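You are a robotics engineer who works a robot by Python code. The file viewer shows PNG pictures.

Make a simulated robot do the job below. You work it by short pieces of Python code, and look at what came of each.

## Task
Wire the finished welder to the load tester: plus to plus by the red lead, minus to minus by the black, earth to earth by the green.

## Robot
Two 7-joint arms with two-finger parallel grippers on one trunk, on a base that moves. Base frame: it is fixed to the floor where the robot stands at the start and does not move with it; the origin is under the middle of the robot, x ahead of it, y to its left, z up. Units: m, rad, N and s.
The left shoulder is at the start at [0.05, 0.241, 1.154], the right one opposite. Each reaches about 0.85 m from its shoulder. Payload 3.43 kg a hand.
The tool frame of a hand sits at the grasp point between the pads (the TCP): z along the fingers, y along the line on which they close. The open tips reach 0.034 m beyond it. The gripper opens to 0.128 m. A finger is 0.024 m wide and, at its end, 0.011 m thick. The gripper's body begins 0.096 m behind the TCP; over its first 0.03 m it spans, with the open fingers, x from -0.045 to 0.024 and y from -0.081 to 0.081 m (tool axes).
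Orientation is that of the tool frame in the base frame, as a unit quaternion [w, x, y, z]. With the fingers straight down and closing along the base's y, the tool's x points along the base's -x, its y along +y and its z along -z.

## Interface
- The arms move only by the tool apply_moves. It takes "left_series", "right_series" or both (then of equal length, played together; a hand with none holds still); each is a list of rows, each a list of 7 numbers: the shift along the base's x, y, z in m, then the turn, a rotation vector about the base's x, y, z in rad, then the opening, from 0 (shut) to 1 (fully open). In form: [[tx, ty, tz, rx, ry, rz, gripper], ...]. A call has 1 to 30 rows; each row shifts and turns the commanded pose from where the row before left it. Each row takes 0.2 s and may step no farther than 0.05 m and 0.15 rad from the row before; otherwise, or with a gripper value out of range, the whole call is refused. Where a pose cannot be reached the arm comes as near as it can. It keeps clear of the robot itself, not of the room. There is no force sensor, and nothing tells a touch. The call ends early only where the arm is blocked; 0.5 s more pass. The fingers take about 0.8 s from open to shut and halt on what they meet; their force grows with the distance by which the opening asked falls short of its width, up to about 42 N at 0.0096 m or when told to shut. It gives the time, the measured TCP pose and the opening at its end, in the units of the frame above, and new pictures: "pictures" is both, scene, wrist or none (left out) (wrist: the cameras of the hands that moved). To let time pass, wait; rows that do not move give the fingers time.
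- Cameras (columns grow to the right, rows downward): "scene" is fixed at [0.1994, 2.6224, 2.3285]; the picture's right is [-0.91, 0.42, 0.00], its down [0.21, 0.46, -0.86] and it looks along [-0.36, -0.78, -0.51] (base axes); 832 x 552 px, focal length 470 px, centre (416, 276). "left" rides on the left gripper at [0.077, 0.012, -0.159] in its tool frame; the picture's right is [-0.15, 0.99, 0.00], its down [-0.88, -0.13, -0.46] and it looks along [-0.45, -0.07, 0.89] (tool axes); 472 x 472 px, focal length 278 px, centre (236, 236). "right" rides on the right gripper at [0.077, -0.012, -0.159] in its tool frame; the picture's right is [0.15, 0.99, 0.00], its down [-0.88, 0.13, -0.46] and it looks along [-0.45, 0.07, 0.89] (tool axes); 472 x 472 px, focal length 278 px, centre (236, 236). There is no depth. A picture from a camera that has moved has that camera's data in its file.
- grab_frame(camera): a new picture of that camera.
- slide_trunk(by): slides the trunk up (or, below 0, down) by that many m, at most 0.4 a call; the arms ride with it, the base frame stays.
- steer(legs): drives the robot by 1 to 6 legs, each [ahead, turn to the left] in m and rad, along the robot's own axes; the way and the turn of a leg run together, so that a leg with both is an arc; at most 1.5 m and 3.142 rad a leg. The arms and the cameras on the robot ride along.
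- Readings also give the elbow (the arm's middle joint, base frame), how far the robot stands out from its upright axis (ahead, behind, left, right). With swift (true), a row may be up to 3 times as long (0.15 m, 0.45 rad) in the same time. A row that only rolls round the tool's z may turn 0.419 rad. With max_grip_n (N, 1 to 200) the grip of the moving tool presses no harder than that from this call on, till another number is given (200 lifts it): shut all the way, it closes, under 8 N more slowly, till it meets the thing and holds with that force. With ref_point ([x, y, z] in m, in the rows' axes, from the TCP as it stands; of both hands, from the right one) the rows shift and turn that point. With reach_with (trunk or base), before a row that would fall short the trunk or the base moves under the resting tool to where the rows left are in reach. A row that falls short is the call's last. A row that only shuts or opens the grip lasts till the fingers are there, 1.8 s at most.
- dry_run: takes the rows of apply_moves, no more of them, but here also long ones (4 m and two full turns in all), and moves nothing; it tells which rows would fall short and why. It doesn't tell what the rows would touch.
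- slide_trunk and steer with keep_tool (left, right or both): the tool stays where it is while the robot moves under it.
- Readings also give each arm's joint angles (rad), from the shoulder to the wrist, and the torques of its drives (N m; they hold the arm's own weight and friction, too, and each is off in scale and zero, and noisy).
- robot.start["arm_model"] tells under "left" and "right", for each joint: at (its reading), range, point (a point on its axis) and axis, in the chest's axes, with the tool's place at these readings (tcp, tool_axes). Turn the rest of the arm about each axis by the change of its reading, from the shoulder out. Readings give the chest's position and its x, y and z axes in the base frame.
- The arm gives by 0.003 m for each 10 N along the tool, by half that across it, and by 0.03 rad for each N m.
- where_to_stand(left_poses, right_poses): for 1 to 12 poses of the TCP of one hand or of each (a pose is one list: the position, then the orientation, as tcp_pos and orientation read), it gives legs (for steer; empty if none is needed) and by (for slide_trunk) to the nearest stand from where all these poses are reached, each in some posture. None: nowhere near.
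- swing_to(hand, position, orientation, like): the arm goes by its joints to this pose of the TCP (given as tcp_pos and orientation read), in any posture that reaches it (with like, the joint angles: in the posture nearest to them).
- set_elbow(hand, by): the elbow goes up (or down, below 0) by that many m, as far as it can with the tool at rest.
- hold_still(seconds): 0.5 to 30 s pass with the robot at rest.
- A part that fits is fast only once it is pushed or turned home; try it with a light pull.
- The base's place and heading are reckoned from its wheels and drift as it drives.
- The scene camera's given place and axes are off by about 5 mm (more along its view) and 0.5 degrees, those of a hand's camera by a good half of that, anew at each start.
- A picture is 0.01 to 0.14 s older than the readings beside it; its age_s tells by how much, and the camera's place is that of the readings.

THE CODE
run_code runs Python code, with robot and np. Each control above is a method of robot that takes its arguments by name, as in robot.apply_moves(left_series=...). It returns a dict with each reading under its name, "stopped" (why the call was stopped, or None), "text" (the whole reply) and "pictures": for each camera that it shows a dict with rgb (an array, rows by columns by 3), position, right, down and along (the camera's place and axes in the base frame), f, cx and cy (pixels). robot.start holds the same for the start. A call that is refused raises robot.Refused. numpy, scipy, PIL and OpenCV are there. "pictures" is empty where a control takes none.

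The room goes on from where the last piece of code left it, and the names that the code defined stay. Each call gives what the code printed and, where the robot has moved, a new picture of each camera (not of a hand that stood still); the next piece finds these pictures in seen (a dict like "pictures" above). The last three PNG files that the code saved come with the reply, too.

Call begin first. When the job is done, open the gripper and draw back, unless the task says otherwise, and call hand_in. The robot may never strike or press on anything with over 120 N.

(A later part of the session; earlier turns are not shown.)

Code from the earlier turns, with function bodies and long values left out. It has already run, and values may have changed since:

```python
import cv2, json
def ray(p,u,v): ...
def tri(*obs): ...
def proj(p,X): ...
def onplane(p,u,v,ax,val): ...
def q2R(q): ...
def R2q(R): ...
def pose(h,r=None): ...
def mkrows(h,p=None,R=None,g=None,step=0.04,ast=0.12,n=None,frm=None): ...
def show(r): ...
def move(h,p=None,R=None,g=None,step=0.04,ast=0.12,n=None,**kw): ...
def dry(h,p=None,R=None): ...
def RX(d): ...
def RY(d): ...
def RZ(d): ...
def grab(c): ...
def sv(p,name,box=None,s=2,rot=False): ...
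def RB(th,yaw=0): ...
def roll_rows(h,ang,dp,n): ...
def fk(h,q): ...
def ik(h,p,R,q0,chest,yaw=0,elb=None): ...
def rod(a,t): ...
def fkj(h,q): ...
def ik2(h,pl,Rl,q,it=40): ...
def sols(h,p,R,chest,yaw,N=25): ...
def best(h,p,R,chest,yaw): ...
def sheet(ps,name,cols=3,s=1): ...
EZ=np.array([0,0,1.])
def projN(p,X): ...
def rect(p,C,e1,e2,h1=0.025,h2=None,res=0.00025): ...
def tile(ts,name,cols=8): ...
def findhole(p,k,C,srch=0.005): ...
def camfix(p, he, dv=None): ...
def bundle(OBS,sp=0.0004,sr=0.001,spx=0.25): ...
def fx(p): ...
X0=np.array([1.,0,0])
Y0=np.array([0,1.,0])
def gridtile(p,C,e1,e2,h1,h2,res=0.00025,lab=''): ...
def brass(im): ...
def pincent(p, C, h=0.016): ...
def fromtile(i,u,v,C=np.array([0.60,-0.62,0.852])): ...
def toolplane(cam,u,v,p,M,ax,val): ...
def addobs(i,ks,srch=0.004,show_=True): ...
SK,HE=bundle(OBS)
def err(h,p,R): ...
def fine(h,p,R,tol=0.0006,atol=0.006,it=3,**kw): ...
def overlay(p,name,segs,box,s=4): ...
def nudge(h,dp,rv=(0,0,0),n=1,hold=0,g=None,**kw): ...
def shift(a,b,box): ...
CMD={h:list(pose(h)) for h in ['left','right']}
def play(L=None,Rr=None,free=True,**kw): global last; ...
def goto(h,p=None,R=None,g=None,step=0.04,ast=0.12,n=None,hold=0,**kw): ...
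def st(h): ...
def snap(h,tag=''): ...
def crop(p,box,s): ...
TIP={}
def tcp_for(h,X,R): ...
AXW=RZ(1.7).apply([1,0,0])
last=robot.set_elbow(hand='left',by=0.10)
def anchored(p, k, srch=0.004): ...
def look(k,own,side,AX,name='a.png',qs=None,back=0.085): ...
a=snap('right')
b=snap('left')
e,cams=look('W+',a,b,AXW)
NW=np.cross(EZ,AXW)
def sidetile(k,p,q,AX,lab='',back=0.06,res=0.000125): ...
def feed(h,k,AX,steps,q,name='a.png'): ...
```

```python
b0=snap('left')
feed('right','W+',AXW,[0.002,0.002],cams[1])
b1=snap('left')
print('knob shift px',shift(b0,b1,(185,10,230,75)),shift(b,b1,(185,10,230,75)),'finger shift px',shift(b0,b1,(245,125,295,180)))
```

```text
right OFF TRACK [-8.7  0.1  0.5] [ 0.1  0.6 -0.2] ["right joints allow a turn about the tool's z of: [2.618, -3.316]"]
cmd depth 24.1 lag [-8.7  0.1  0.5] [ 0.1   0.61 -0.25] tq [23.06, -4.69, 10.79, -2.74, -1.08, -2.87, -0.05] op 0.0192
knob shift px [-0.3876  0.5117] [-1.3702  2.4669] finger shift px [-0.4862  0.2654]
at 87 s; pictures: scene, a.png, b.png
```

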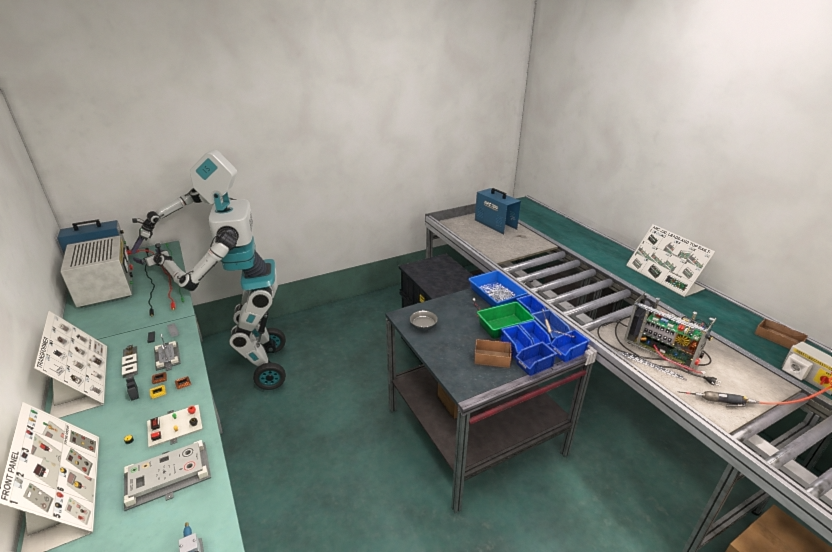

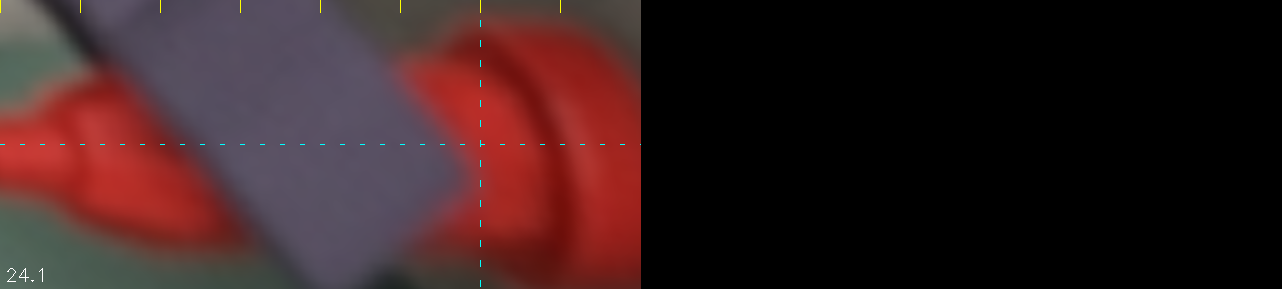

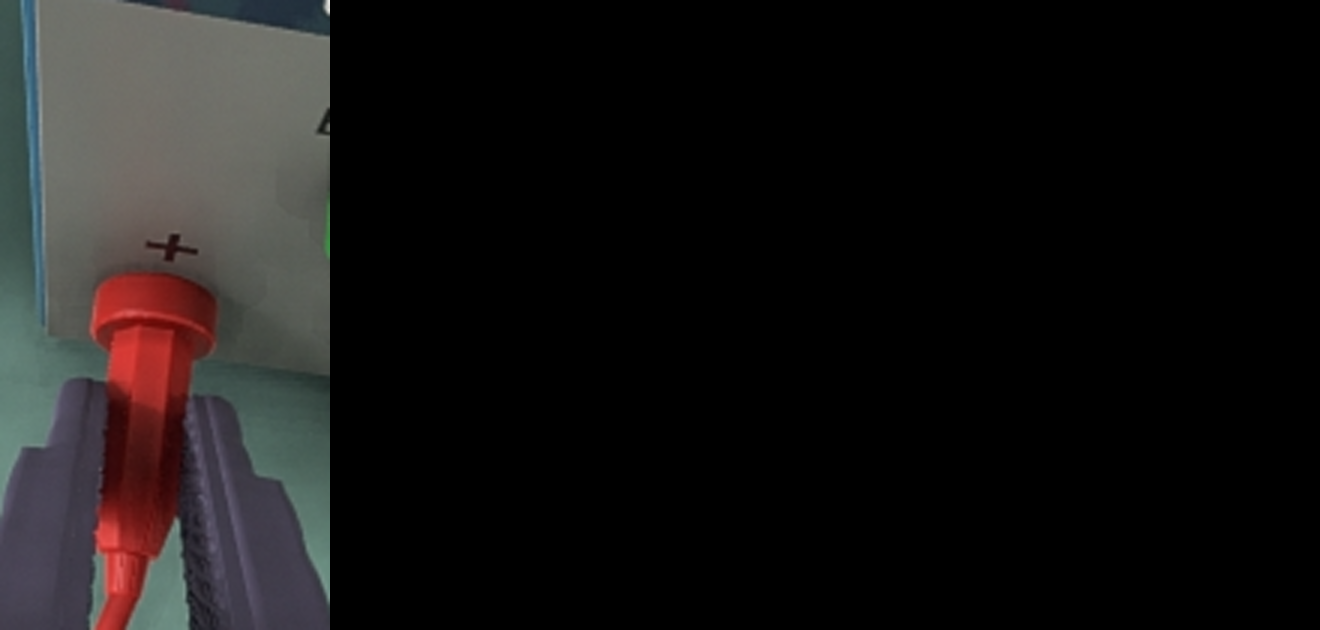

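```python
feed('right','W+',AXW,[-0.005,-0.004,-0.002,-0.002],cams[1])
```

```text
cmd depth 19.1 lag [-3.8  0.3  0.3] [-0.04  0.35 -0.18] tq [20.85, -4.14, 9.7, -2.33, -0.59, -1.84, -0.15] op 0.0192
cmd depth 15.1 lag [0.1 0.5 0. ] [ 0.11  0.1  -0.25] tq [20.16, -1.84, 8.66, -1.49, -0.2, -0.79, -0.15] op 0.0192
cmd depth 13.1 lag [ 2.7  1.1 -1.4] [ 0.07 -0.05 -0.14] tq [19.39, -0.27, 7.55, -1.17, -0.02, -0.24, -0.17] op 0.0192
right OFF TRACK [ 4.6  1.3 -1.6] [ 0.  -0.3 -0.3] ["right joints allow a turn about the tool's z of: [2.443, -3.491]"]
cmd depth 11.1 lag [ 4.6  1.3 -1.6] [ 0.   -0.26 -0.29] tq [18.34, 1.23, 7.19, -0.28, 0.18, 0.28, -0.15] op 0.0192
at 90 s; pictures: scene, a.png, b.png
```

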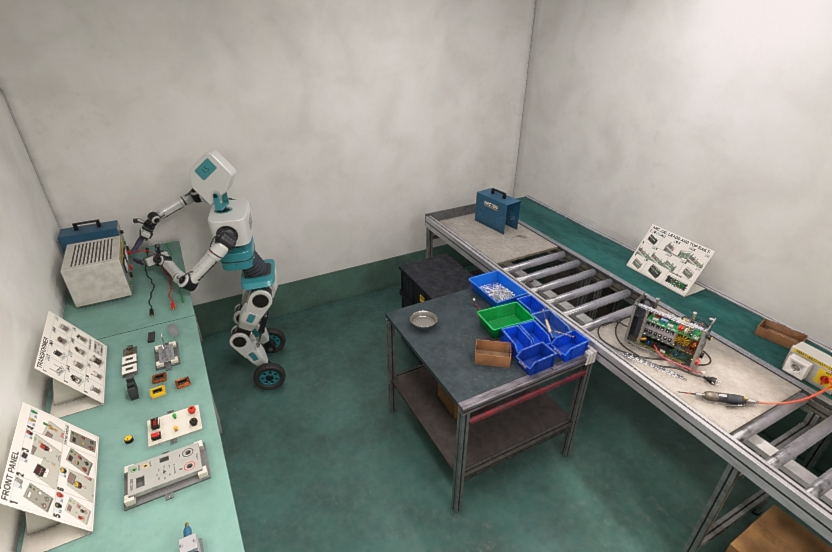

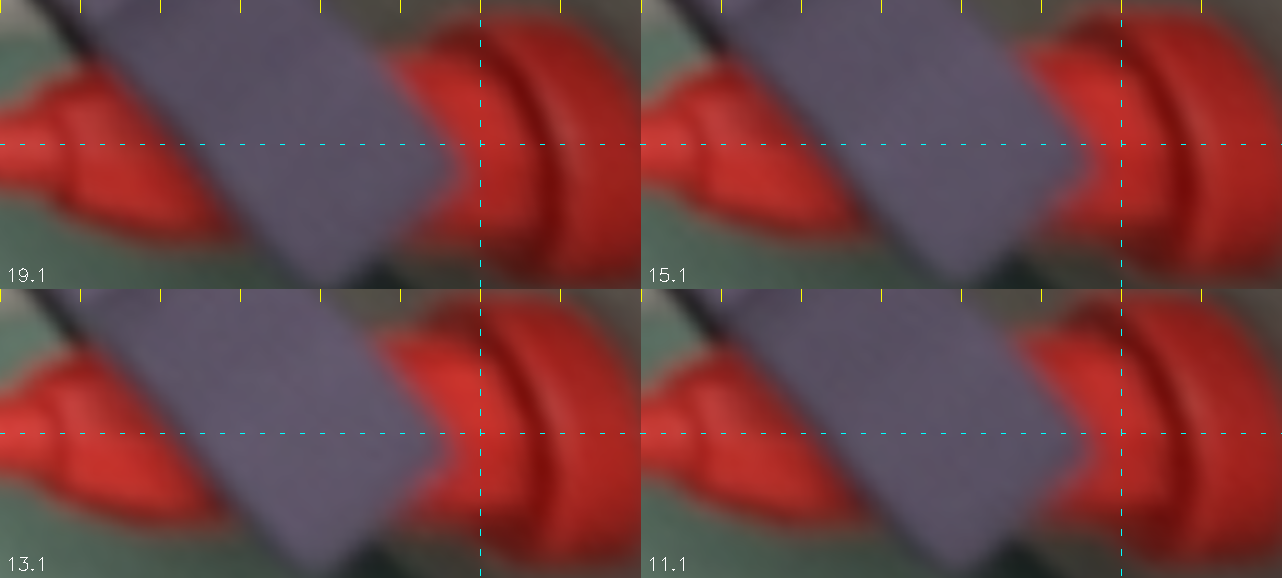

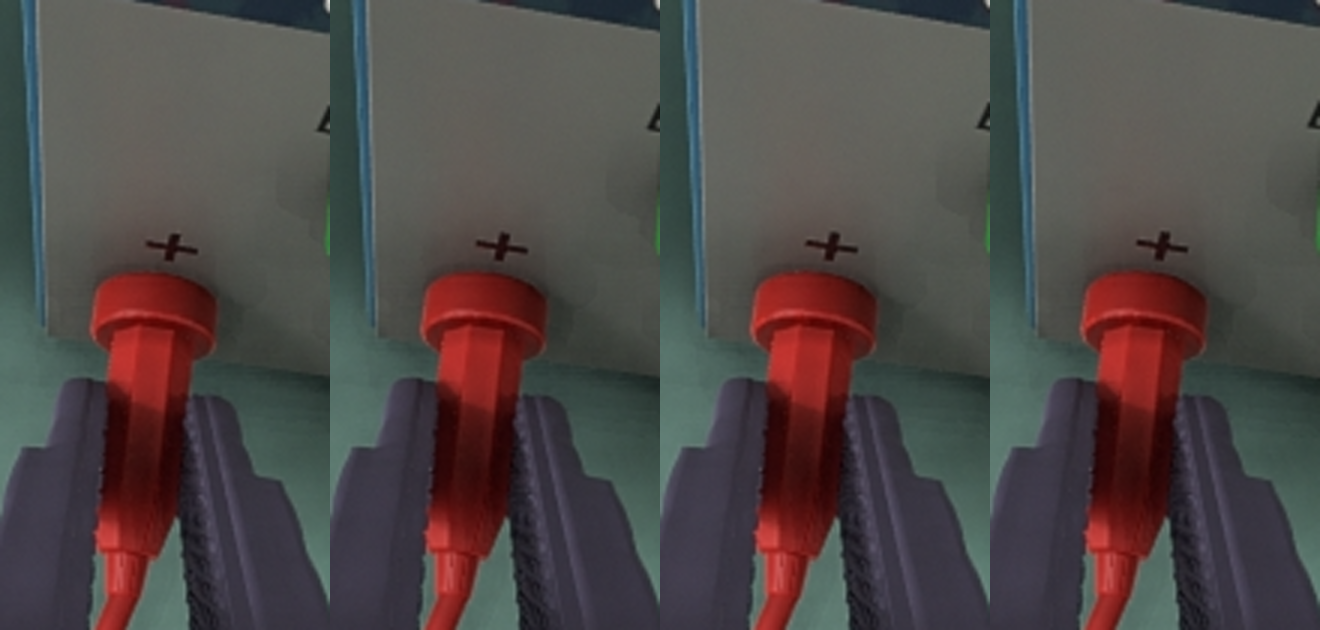

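```python
feed('right','W+',AXW,[-0.0015,-0.0015,-0.001],cams[1])
```

```text
right OFF TRACK [ 5.9  1.3 -1.7] [ 0.1 -0.6 -0.1] ["right joints allow a turn about the tool's z of: [2.443, -3.491]"]
cmd depth 9.6 lag [ 5.9  1.3 -1.7] [ 0.08 -0.63 -0.14] tq [17.88, -0.08, 6.7, -0.04, 0.33, 0.55, -0.19] op 0.0192
cmd depth 8.1 lag [ 4.8  0.5 -0.2] [ 0.01 -0.63 -0.29] tq [18.74, 0.86, 6.46, 0.04, 0.38, 0.62, -0.19] op 0.0192
right OFF TRACK [ 5.5  1.3 -2.1] [ 0.1 -0.6 -0.1] ["right joints allow a turn about the tool's z of: [2.443, -3.491]"]
cmd depth 7.1 lag [ 5.5  1.3 -2.1] [ 0.08 -0.63 -0.14] tq [18.65, 1.22, 6.33, -0.04, 0.36, 0.63, -0.21] op 0.0192
at 92 s; pictures: scene, right, a.png, b.png
```

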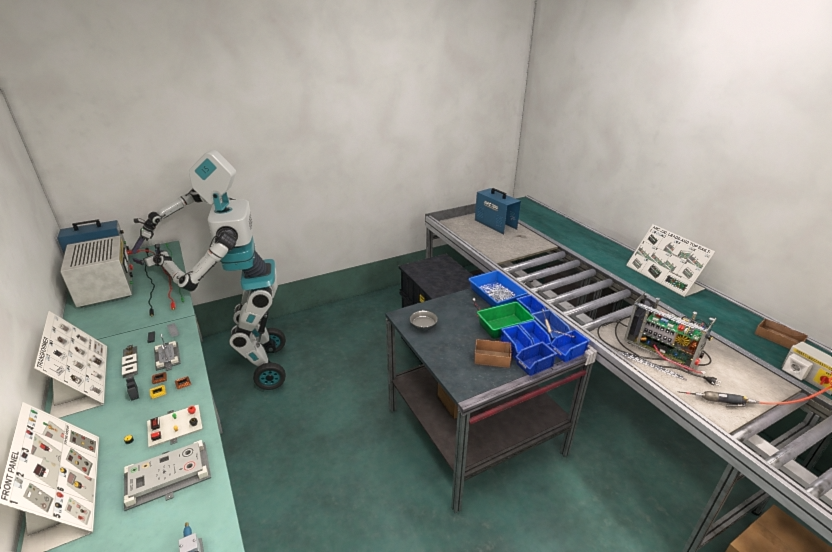

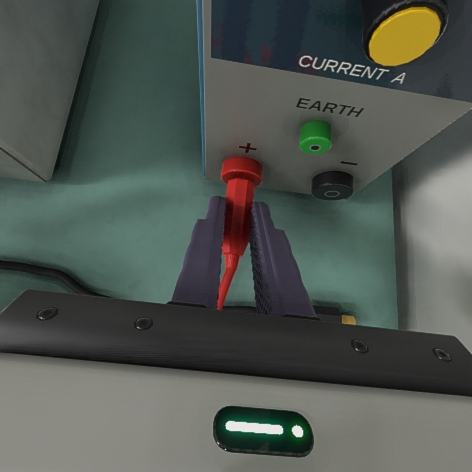

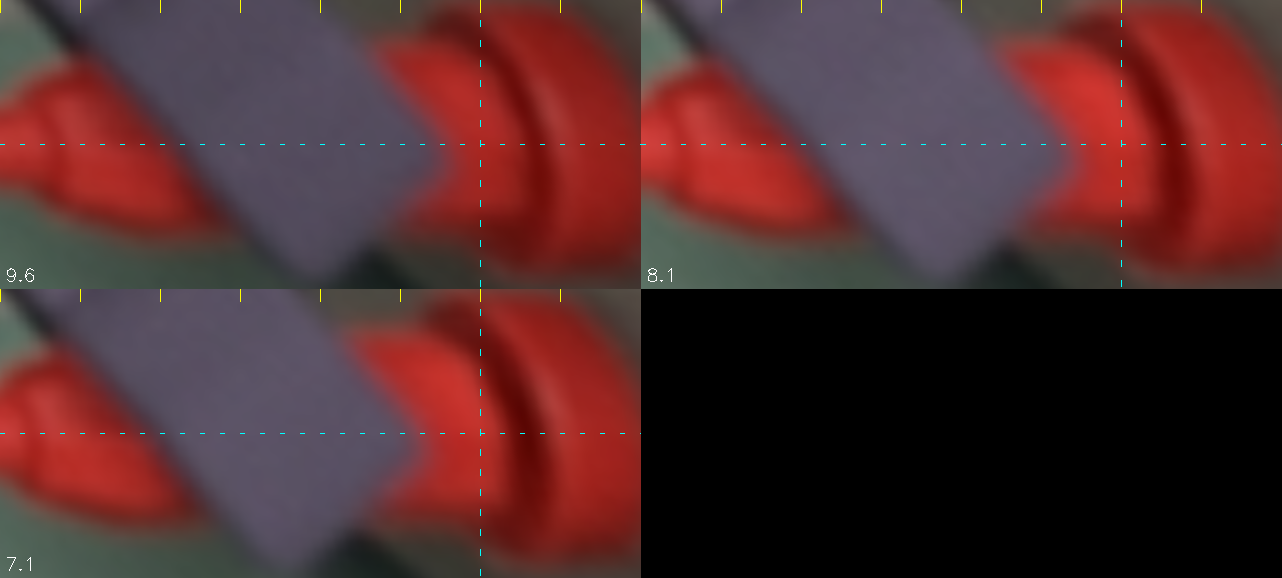

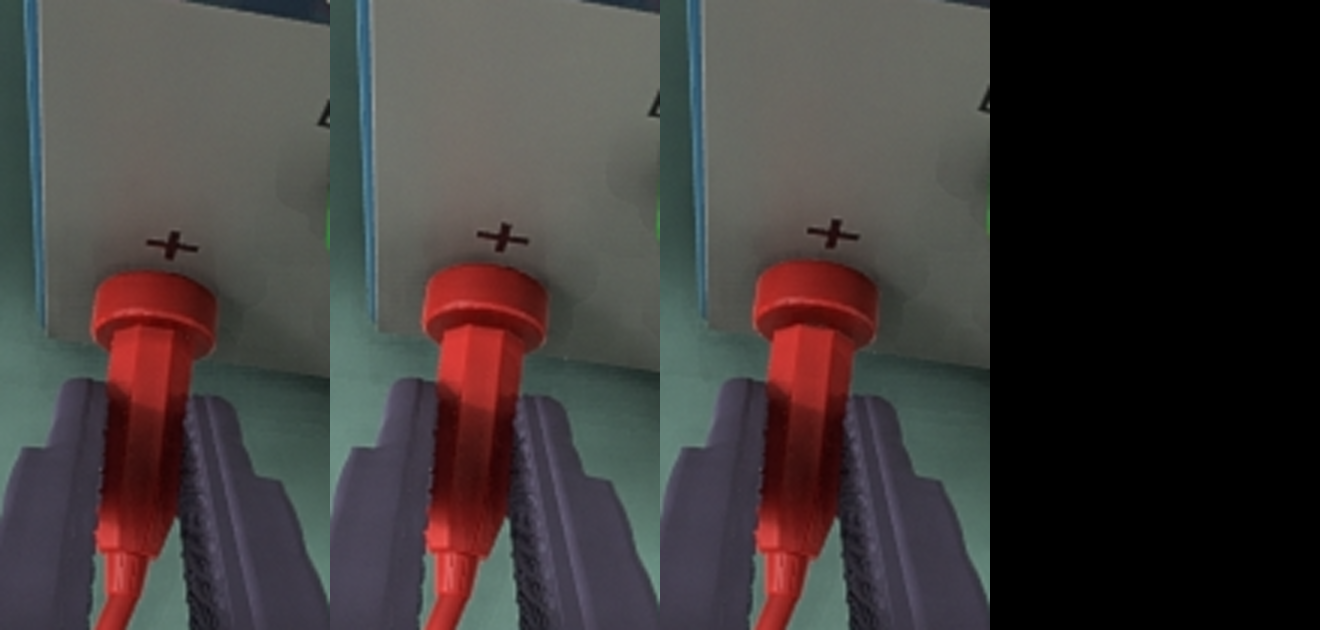

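```python
feed('right','W+',AXW,[0.008,0.005,0.0035,-0.0075],cams[1])
st('right')
```

```text
cmd depth 15.1 lag [-2.2  0.2 -0.3] [ 0.11  0.1  -0.25] tq [20.78, -1.69, 8.63, -1.35, -0.43, -1.06, -0.08] op 0.0192
right OFF TRACK [-5.9  0.   0.4] [ 0.1  0.6 -0.2] ["right joints allow a turn about the tool's z of: [2.443, -3.316]"]
cmd depth 20.1 lag [-5.9  0.   0.4] [ 0.1   0.57 -0.25] tq [20.64, -4.17, 9.27, -2.46, -0.82, -2.01, -0.07] op 0.0192
right OFF TRACK [-7.5  1.6  0.8] [-0.   0.7 -0.3] ["right joints allow a turn about the tool's z of: [2.618, -3.316]"]
cmd depth 23.6 lag [-7.5  1.6  0.8] [-0.01  0.71 -0.29] tq [22.9, -4.29, 10.57, -2.7, -1.01, -2.69, -0.04] op 0.0192
cmd depth 16.1 lag [ 0.9 -0.3 -1.1] [-0.    0.1  -0.29] tq [20.0, -2.92, 8.46, -1.41, -0.19, -0.97, -0.15] op 0.0192
right cmd [ 0.6735 -0.5623  0.925 ] read-cmd mm [ 0.9 -0.3 -1.1] deg [-0.    0.1  -0.29] op 0.0192 J [1.751, 0.75, -2.033, 1.323, -1.66, 0.625, 0.469] elb [0.2418, -0.6341, 1.1845]
at 95 s; pictures: scene, right, a.png, b.png
```

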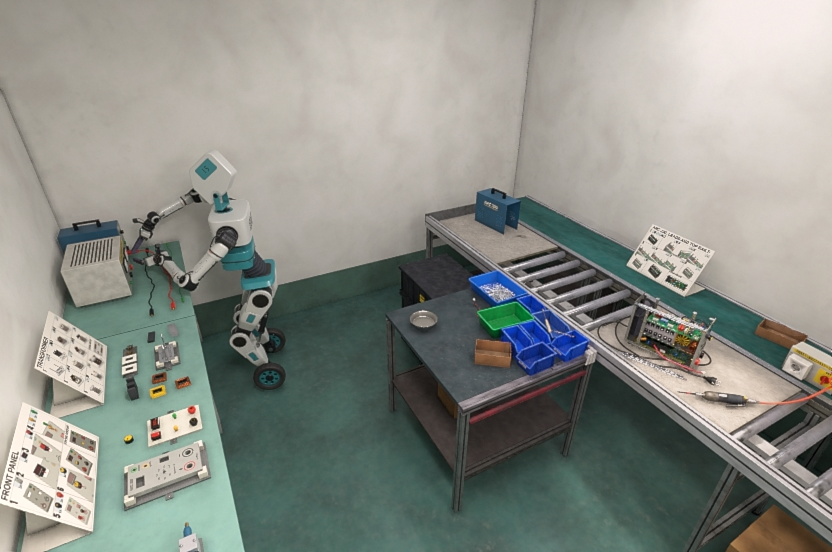

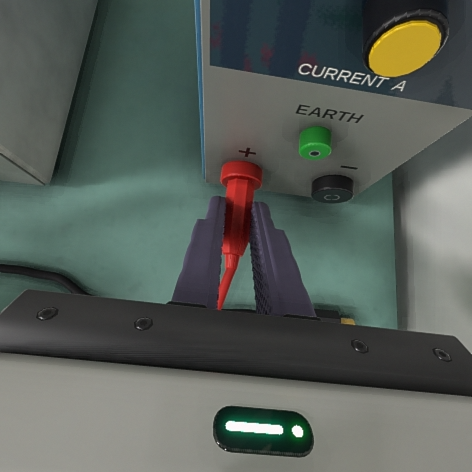

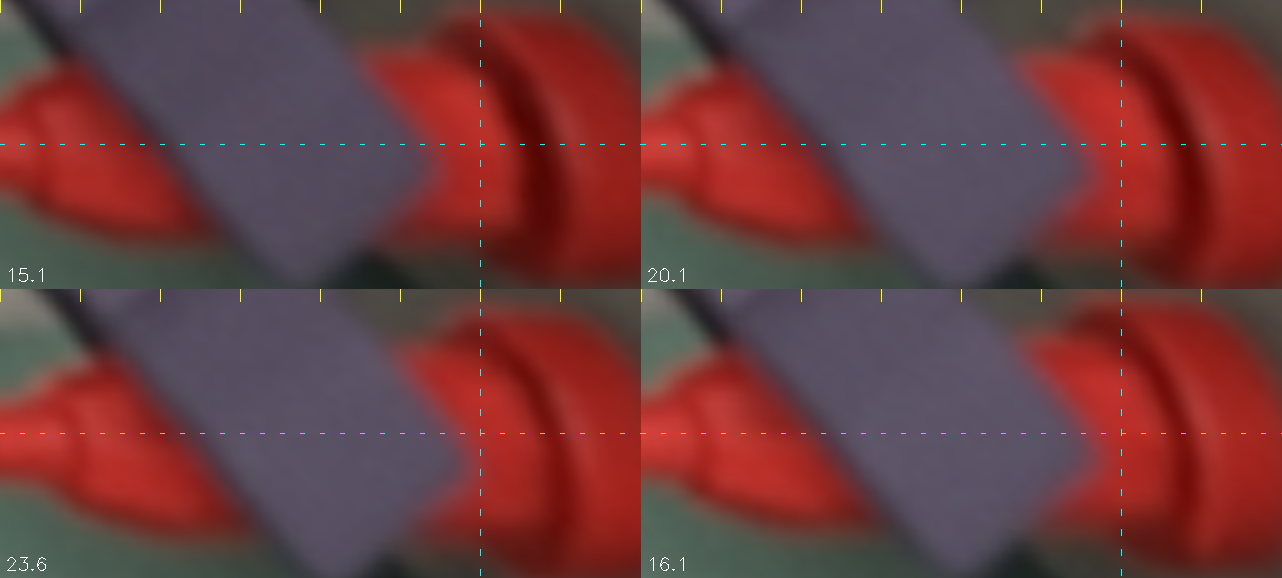

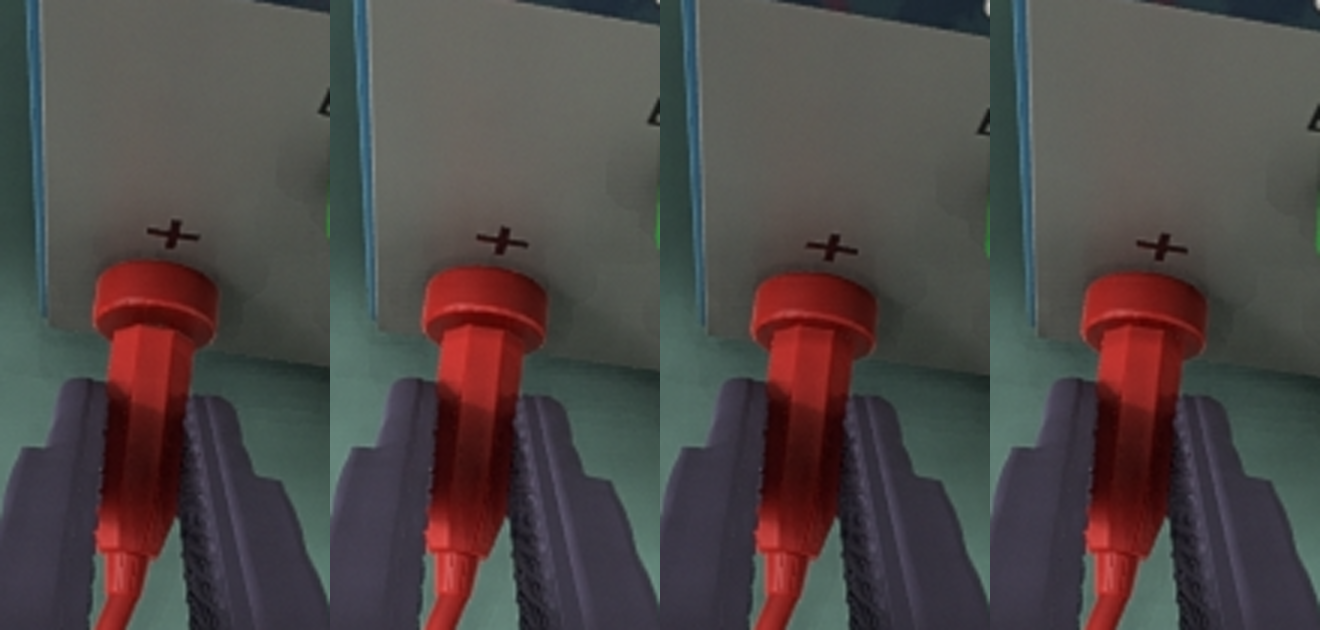

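```python
nudge('right',(0,0,0),g=0.17,hold=1,free=False);nudge('right',(0,0,0),g=0.34,hold=1,free=False)
a1=snap('right')
nudge('right',(-0.015,0,0.06),n=4,hold=1);st('right')
a2=snap('right');b2=snap('left')
tile([crop(a1,(170,100,320,280),4),crop(a2,(170,100,320,280),4)],'a.png',2)
sv(b2,'b.png',(170,110,330,210),7)
```

```text
right cmd [ 0.6585 -0.5623  0.985 ] read-cmd mm [0.2 0.4 0.1] deg [-0.    0.08 -0.23] op 0.0429 J [1.871, 0.81, -2.014, 1.417, -1.623, 0.737, 0.461] elb [0.2206, -0.6424, 1.216]
at 98 s; pictures: scene, right, a.png, b.png
```

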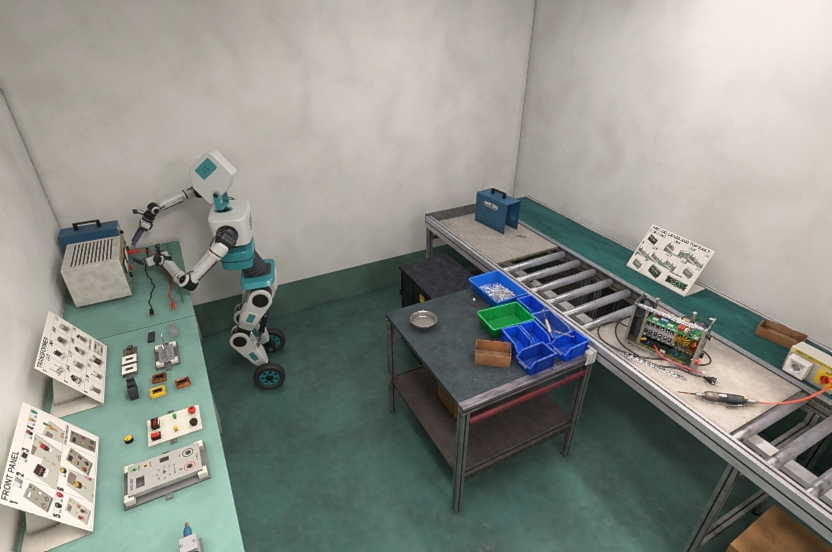

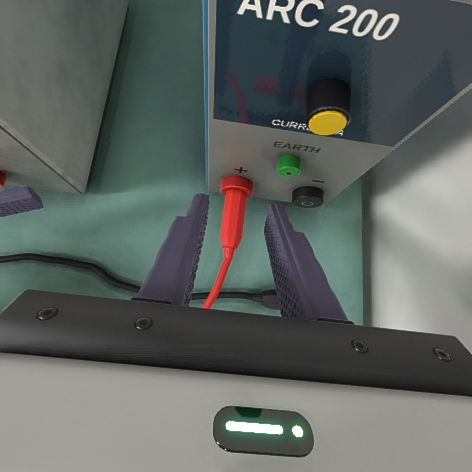

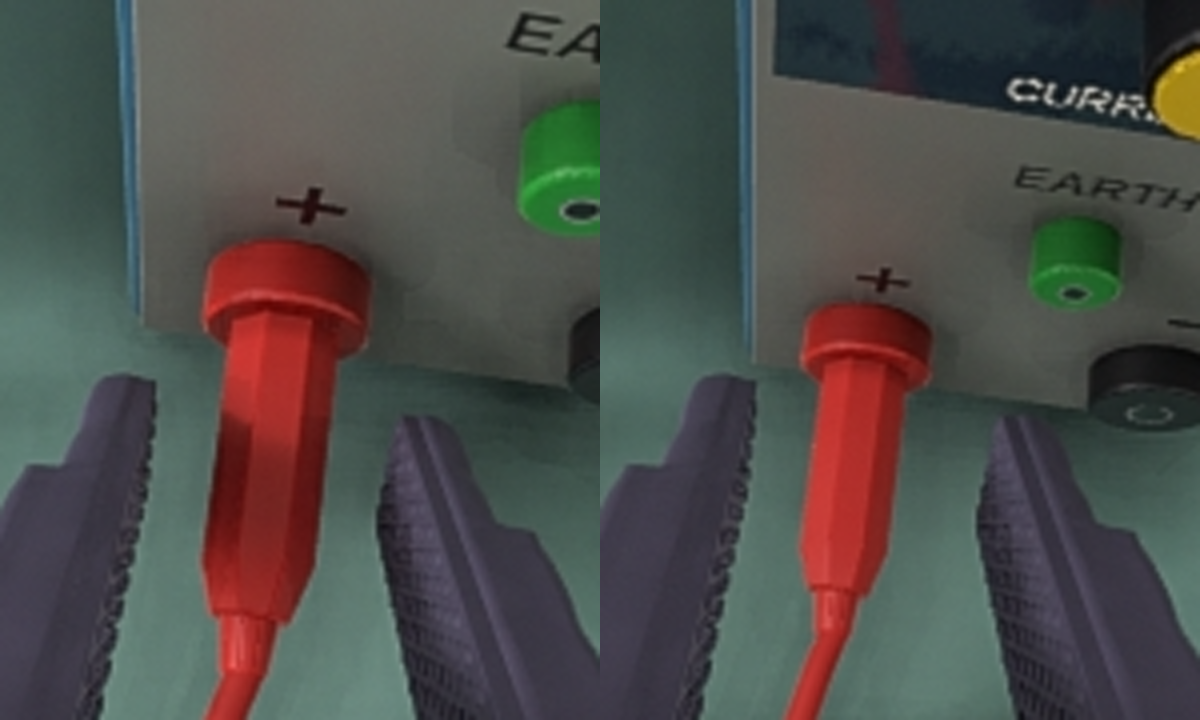

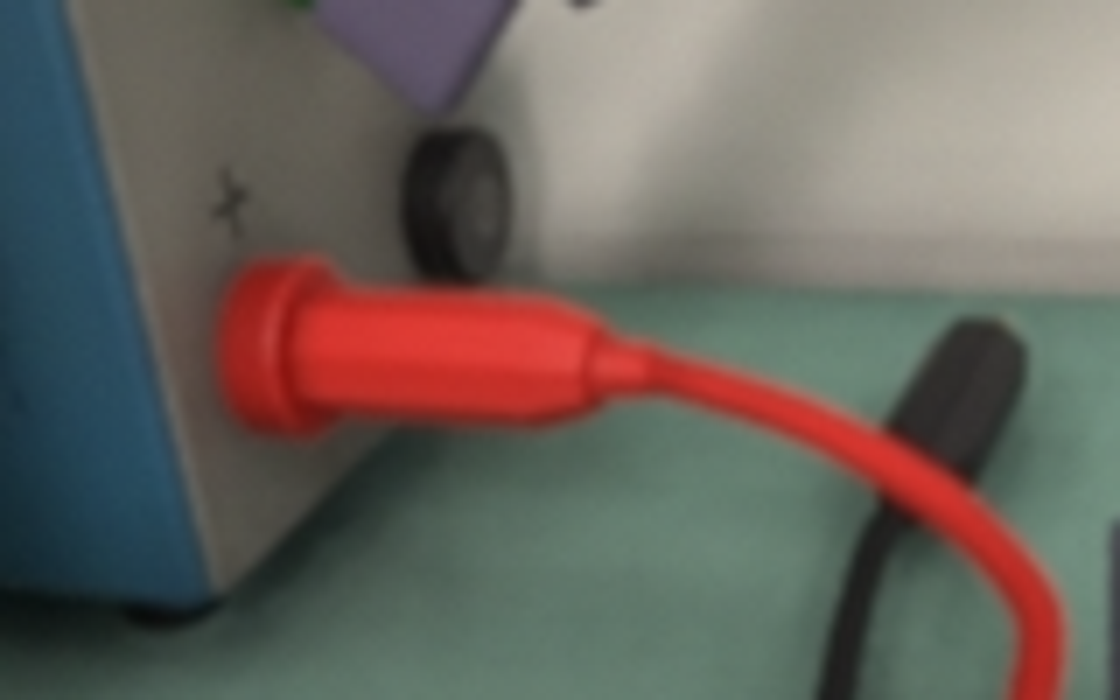

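```python
goto('right',[0.58,-0.52,1.04],RB(40,-25),g=0.34);st('right')
goto('left',[0.55,-0.25,1.02],RB(60,-40));st('left')
goto('left',[0.55,-0.05,1.02],RB(40,5),g=0.5);st('left')
print(dry('left',[0.50,0.10,0.98],RB(40,90)))
```

```text
right cmd [ 0.5798 -0.5199  1.04  ] read-cmd mm [-0.6  0.2 -0.2] deg [ 0.05 -0.42 -0.1 ] op 0.0429 J [2.122, 0.791, -2.073, 1.84, -1.925, 1.159, 1.368] elb [0.2041, -0.6359, 1.2687]
left OFF TRACK [ 25.5 -75.4 -45.9] [ -7.8  -6.3 -11.4] ['left hand out of reach, approached as far as the arm can: row 3 (row 3: joint 5 at its end (1 is at the shoulder); short by 0.019 m and 0.052 rad)', "left joints allow a turn about the tool's z of: [3.491, -2.967]"]
left cmd [ 0.5755 -0.3254  0.9741] read-cmd mm [0. 0. 0.] deg [0. 0. 0.] op 0.1278 J [0.611, 0.218, -0.806, 1.911, -2.861, 0.956, 0.379] elb [0.3415, 0.0974, 0.9112]
left OFF TRACK [  26.5 -271.3  -46.5] [-13.  -27.7 -54.2] ['left hand out of reach, approached as far as the arm can: row 1 (row 1: joint 5 at its end (1 is at the shoulder); short by 0.024 m and 0.105 rad)', "left joints allow a turn about the tool's z of: [3.491, -2.967]"]
left cmd [ 0.5765 -0.3213  0.9735] read-cmd mm [0. 0. 0.] deg [0. 0. 0.] op 0.0637 J [0.632, 0.246, -0.829, 1.92, -2.861, 0.96, 0.424] elb [0.3492, 0.1038, 0.9173]
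left hand would fall short: row 1, 2, 3, 4, 5, 6, 7, 8, 9, 10, 11, 12, 13, 14, 15, 16, 17 (row 1: joint 5 at its end (1 is at the shoulder); short by 0.024 m and 0.14 rad; another posture of the arm reaches the last pose; with reach_with the robot looks for a place from which the rows are in reach)
at 102 s; pictures: scene, right, left
```

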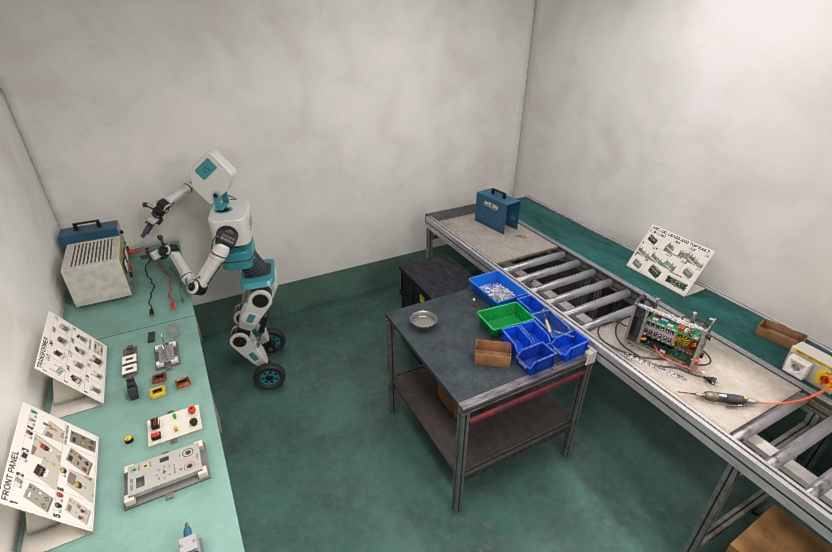

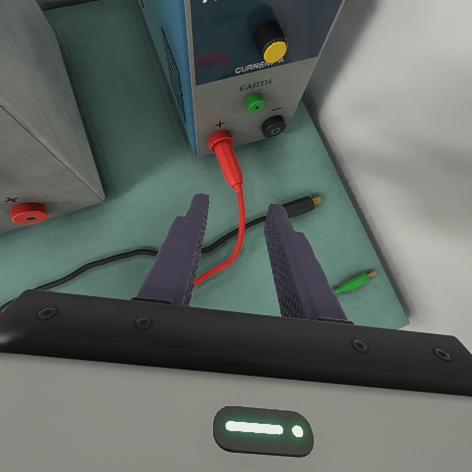

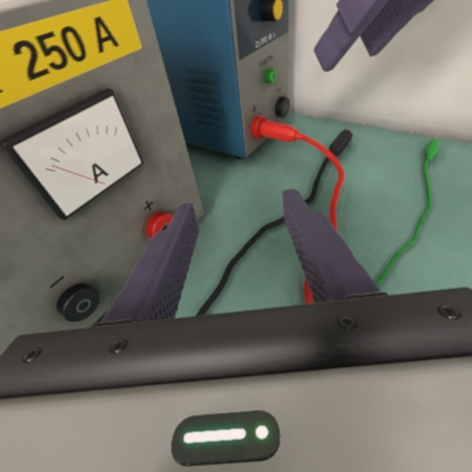

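```python
class Short(Exception): pass
def dry(h,p=None,R=None):
    rows=mkrows(h,p,R,None,0.05,0.15,frm=CMD[h])
    return robot.dry_run(**{h+'_series':rows[:30]})['text']
def go(h,p=None,R=None,g=None,**kw):
    t=dry(h,p,R)
    if 'every row' not in t: raise Short(t)
    r=goto(h,p,R,g,**kw);st(h)
    if r['stopped'] or 'out of reach' in r['text']: raise Short(r['text'])
    return r
for p,R in [([0.54,-0.15,1.03],RB(65,-70)),([0.54,-0.15,1.03],RB(55,-75)),([0.54,-0.15,1.03],RB(75,-70))]: print(dry('left',p,R))
go('left',[0.54,-0.15,1.03],RB(65,-70))
last=robot.set_elbow(hand='left',by=0.18);st('left')
```

```text
every row is in reach
every row is in reach
every row is in reach
left cmd [ 0.5398 -0.1504  1.0298] read-cmd mm [-0.2 -0.4 -0.3] deg [-0.08  0.03 -0.08] op 0.0637 J [0.691, 0.951, -0.611, 2.171, -1.761, 0.838, -0.115] elb [0.3306, 0.2951, 1.0191]
left cmd [ 0.5398 -0.1504  1.0298] read-cmd mm [-0.1 -0.  -0.5] deg [-0.04  0.08 -0.03] op 0.0637 J [1.913, 1.124, -2.059, 2.171, -1.513, 0.208, -0.037] elb [0.3454, 0.3201, 1.1965]
at 105 s; pictures: scene, left
```

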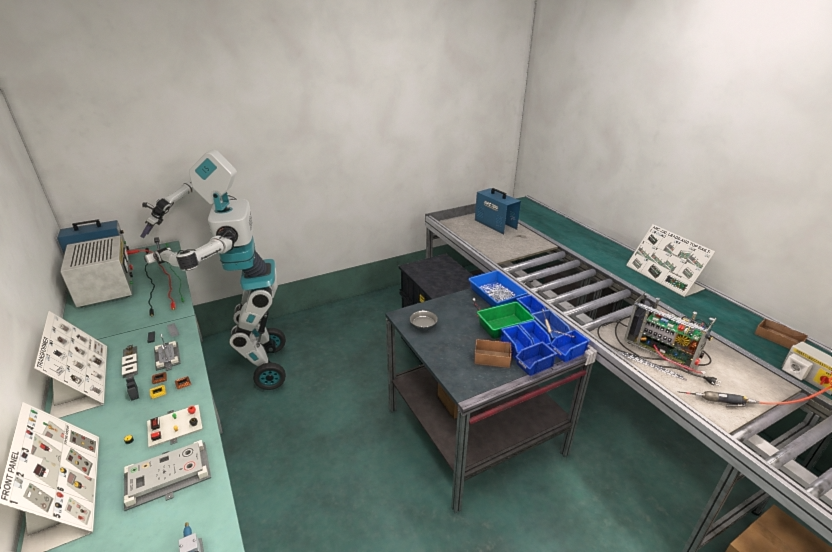

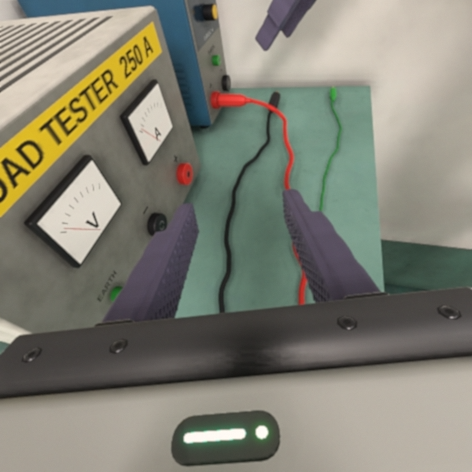

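```python
go('left',[0.56,0.0,1.02],RB(40,0))
go('left',[0.55,0.07,0.98],RB(38,50))
go('left',[0.52,0.10,0.96],RB(36,88),hold=1)
s=snap('left')
tile([gridtile(fx(s),np.array([0.52,0.13,0.86]),Y0,X0,0.11,0.11,res=0.00025)],'a.png',1)
```

```text
left cmd [0.5597 0.0001 1.0204] read-cmd mm [-0.7  0.3  0.9] deg [ 0.   -0.09  0.  ] op 0.0637 J [1.965, 1.026, -1.82, 2.342, -2.066, 1.463, 1.555] elb [0.3643, 0.2982, 1.2181]
left cmd [0.5502 0.0697 0.9799] read-cmd mm [ 0.7 -0.8 -0.4] deg [-0.07 -0.06  0.12] op 0.0637 J [1.923, 0.82, -1.944, 2.126, -1.904, 1.815, 2.321] elb [0.3998, 0.2461, 1.2265]
left cmd [0.5201 0.1003 0.96  ] read-cmd mm [ 0.4  1.4 -0.2] deg [-0.06 -0.07  0.14] op 0.0637 J [1.932, 0.759, -2.044, 1.906, -1.593, 1.878, 2.805] elb [0.409, 0.228, 1.2334]
at 112 s; pictures: scene, left, a.png
```

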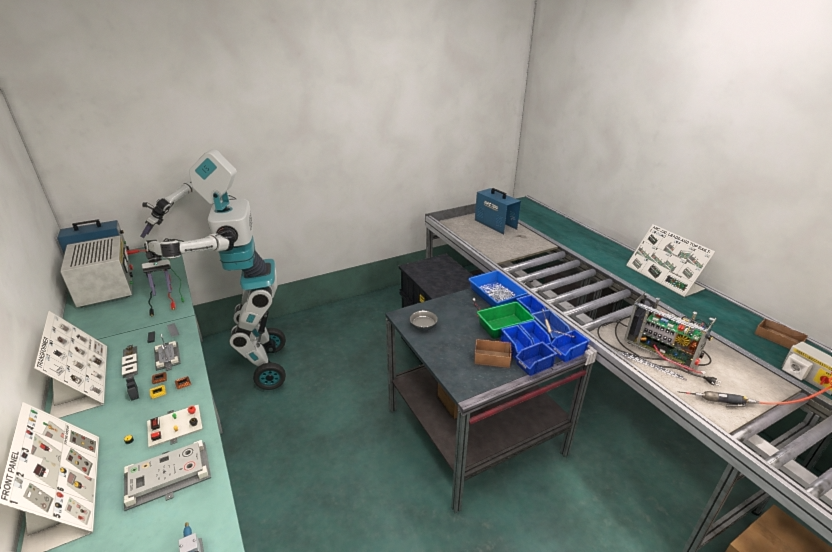

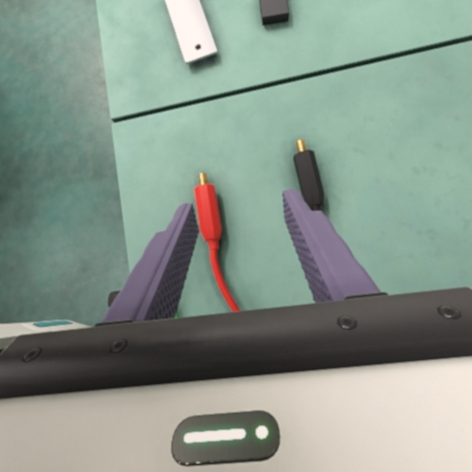

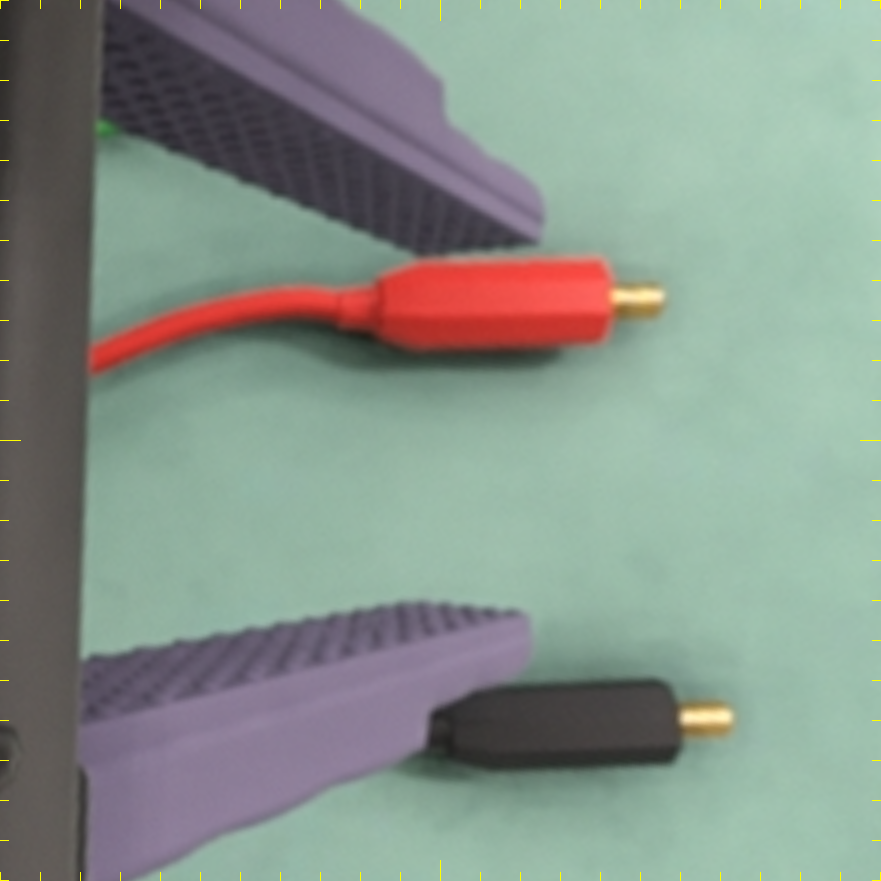

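```python
def plan(tip,yawd,th,back=0.061,axz=0.86,clear=0.0017):
    dd=RZ(yawd).apply([1,0,0]);t=np.radians(th);z=0.85+clear+0.034*np.cos(t)+0.012*np.sin(t)
    G=np.r_[np.array(tip[:2])-dd[:2]*back,z];R=RB(th,yawd)
    return G,R,dd,R.inv().apply(dd*back+[0,0,axz-z])
def top(s,G,dd,axz=0.86,lab=''):
    nn=np.cross(EZ,dd);t=gridtile(fx(s),np.r_[G[:2],axz]+dd*0.03,dd,-nn,0.06,0.03,res=0.000125,lab=lab);H,W=t.shape[:2]
    for x in range(0,W,20): cv2.line(t,(x,H//2),(x+4,H//2),(0,255,255),1)
    return t
G,RG,d,TIP['left']=plan([0.485,0.185],91.4,36)
print(G,dry('left',G,RG))
go('left',G+[0,0,0.035],RG,g=0.34,step=0.02,hold=1)
s0=snap('left');tile([top(s0,G,d)],'a.png',1)
```

```text
[0.4865 0.124  0.8863] every row is in reach
left cmd [0.4864 0.1238 0.921 ] read-cmd mm [-0.3 -0.8 -1. ] deg [-0.   -0.08 -0.26] op 0.0436 J [1.904, 0.836, -2.122, 2.03, -1.635, 1.82, 2.923] elb [0.4006, 0.2531, 1.2182]
at 113 s; pictures: scene, left, a.png
```

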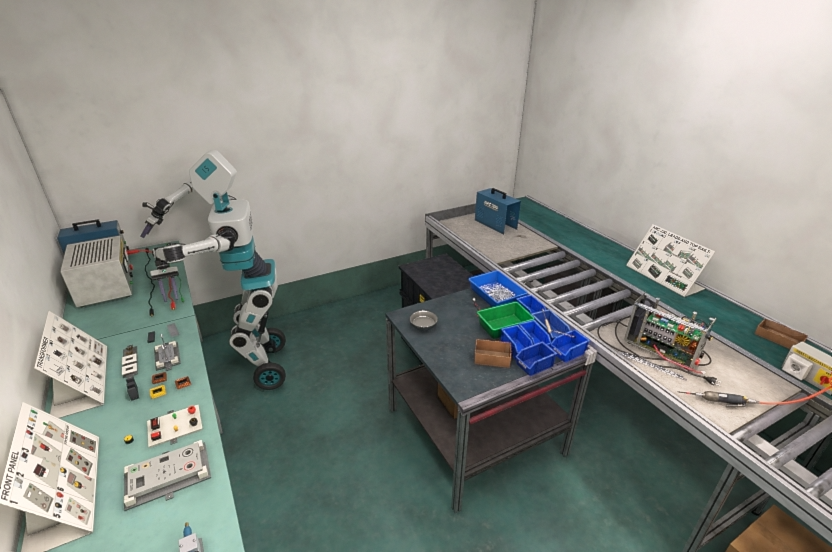

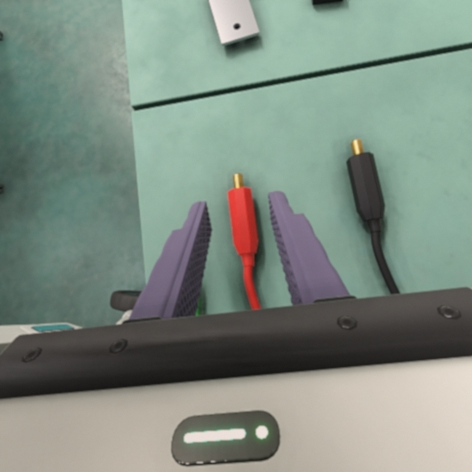

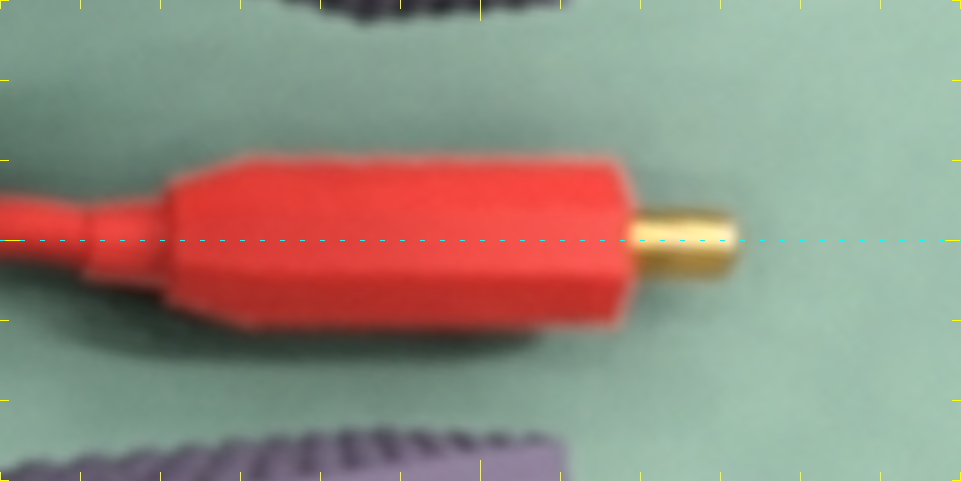

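```python
def pick(h,G,RG,d,g0=0.27,g1=0.19,lift=0.045,axz=0.86):
    go(h,G+[0,0,0.008],RG,g=g0,step=0.01);go(h,G,RG,step=0.004,hold=1);s2=snap(h)
    nudge(h,(0,0,0),g=g1,hold=1);nudge(h,(0,0,0),g=0.0,hold=2);st(h);s3=snap(h)
    go(h,G+[0,0,lift],RG,step=0.01,hold=1);s4=snap(h)
    tile([crop(s,(205,135,275,290),6) for s in (s2,s3,s4)],'a.png',3);tile([top(s3,G,d,axz)],'b.png',1)
pick('left',G,RG,d)
```

```text
left cmd [0.4865 0.1242 0.8944] read-cmd mm [0.  0.6 0.5] deg [-0.06 -0.09  0.01] op 0.0348 J [1.845, 0.824, -2.14, 2.011, -1.677, 1.78, 2.948] elb [0.4055, 0.2479, 1.2058]
left cmd [0.4865 0.124  0.8863] read-cmd mm [ 1.2 -0.5  0.2] deg [-0.08 -0.12  0.01] op 0.0348 J [1.826, 0.819, -2.145, 2.002, -1.693, 1.766, 2.953] elb [0.4073, 0.2477, 1.2013]
left cmd [0.4865 0.124  0.8863] read-cmd mm [ 1.2 -0.6  0.3] deg [-0.08 -0.12  0.01] op 0.0189 J [1.826, 0.819, -2.145, 2.002, -1.693, 1.766, 2.953] elb [0.4073, 0.2477, 1.2013]
left cmd [0.4866 0.1239 0.9313] read-cmd mm [ 0.2 -0.6  0.1] deg [0.06 0.15 0.09] op 0.0189 J [1.911, 0.848, -2.094, 2.026, -1.614, 1.855, 2.911] elb [0.4007, 0.2544, 1.2167]
at 119 s; pictures: scene, left, a.png, b.png
```

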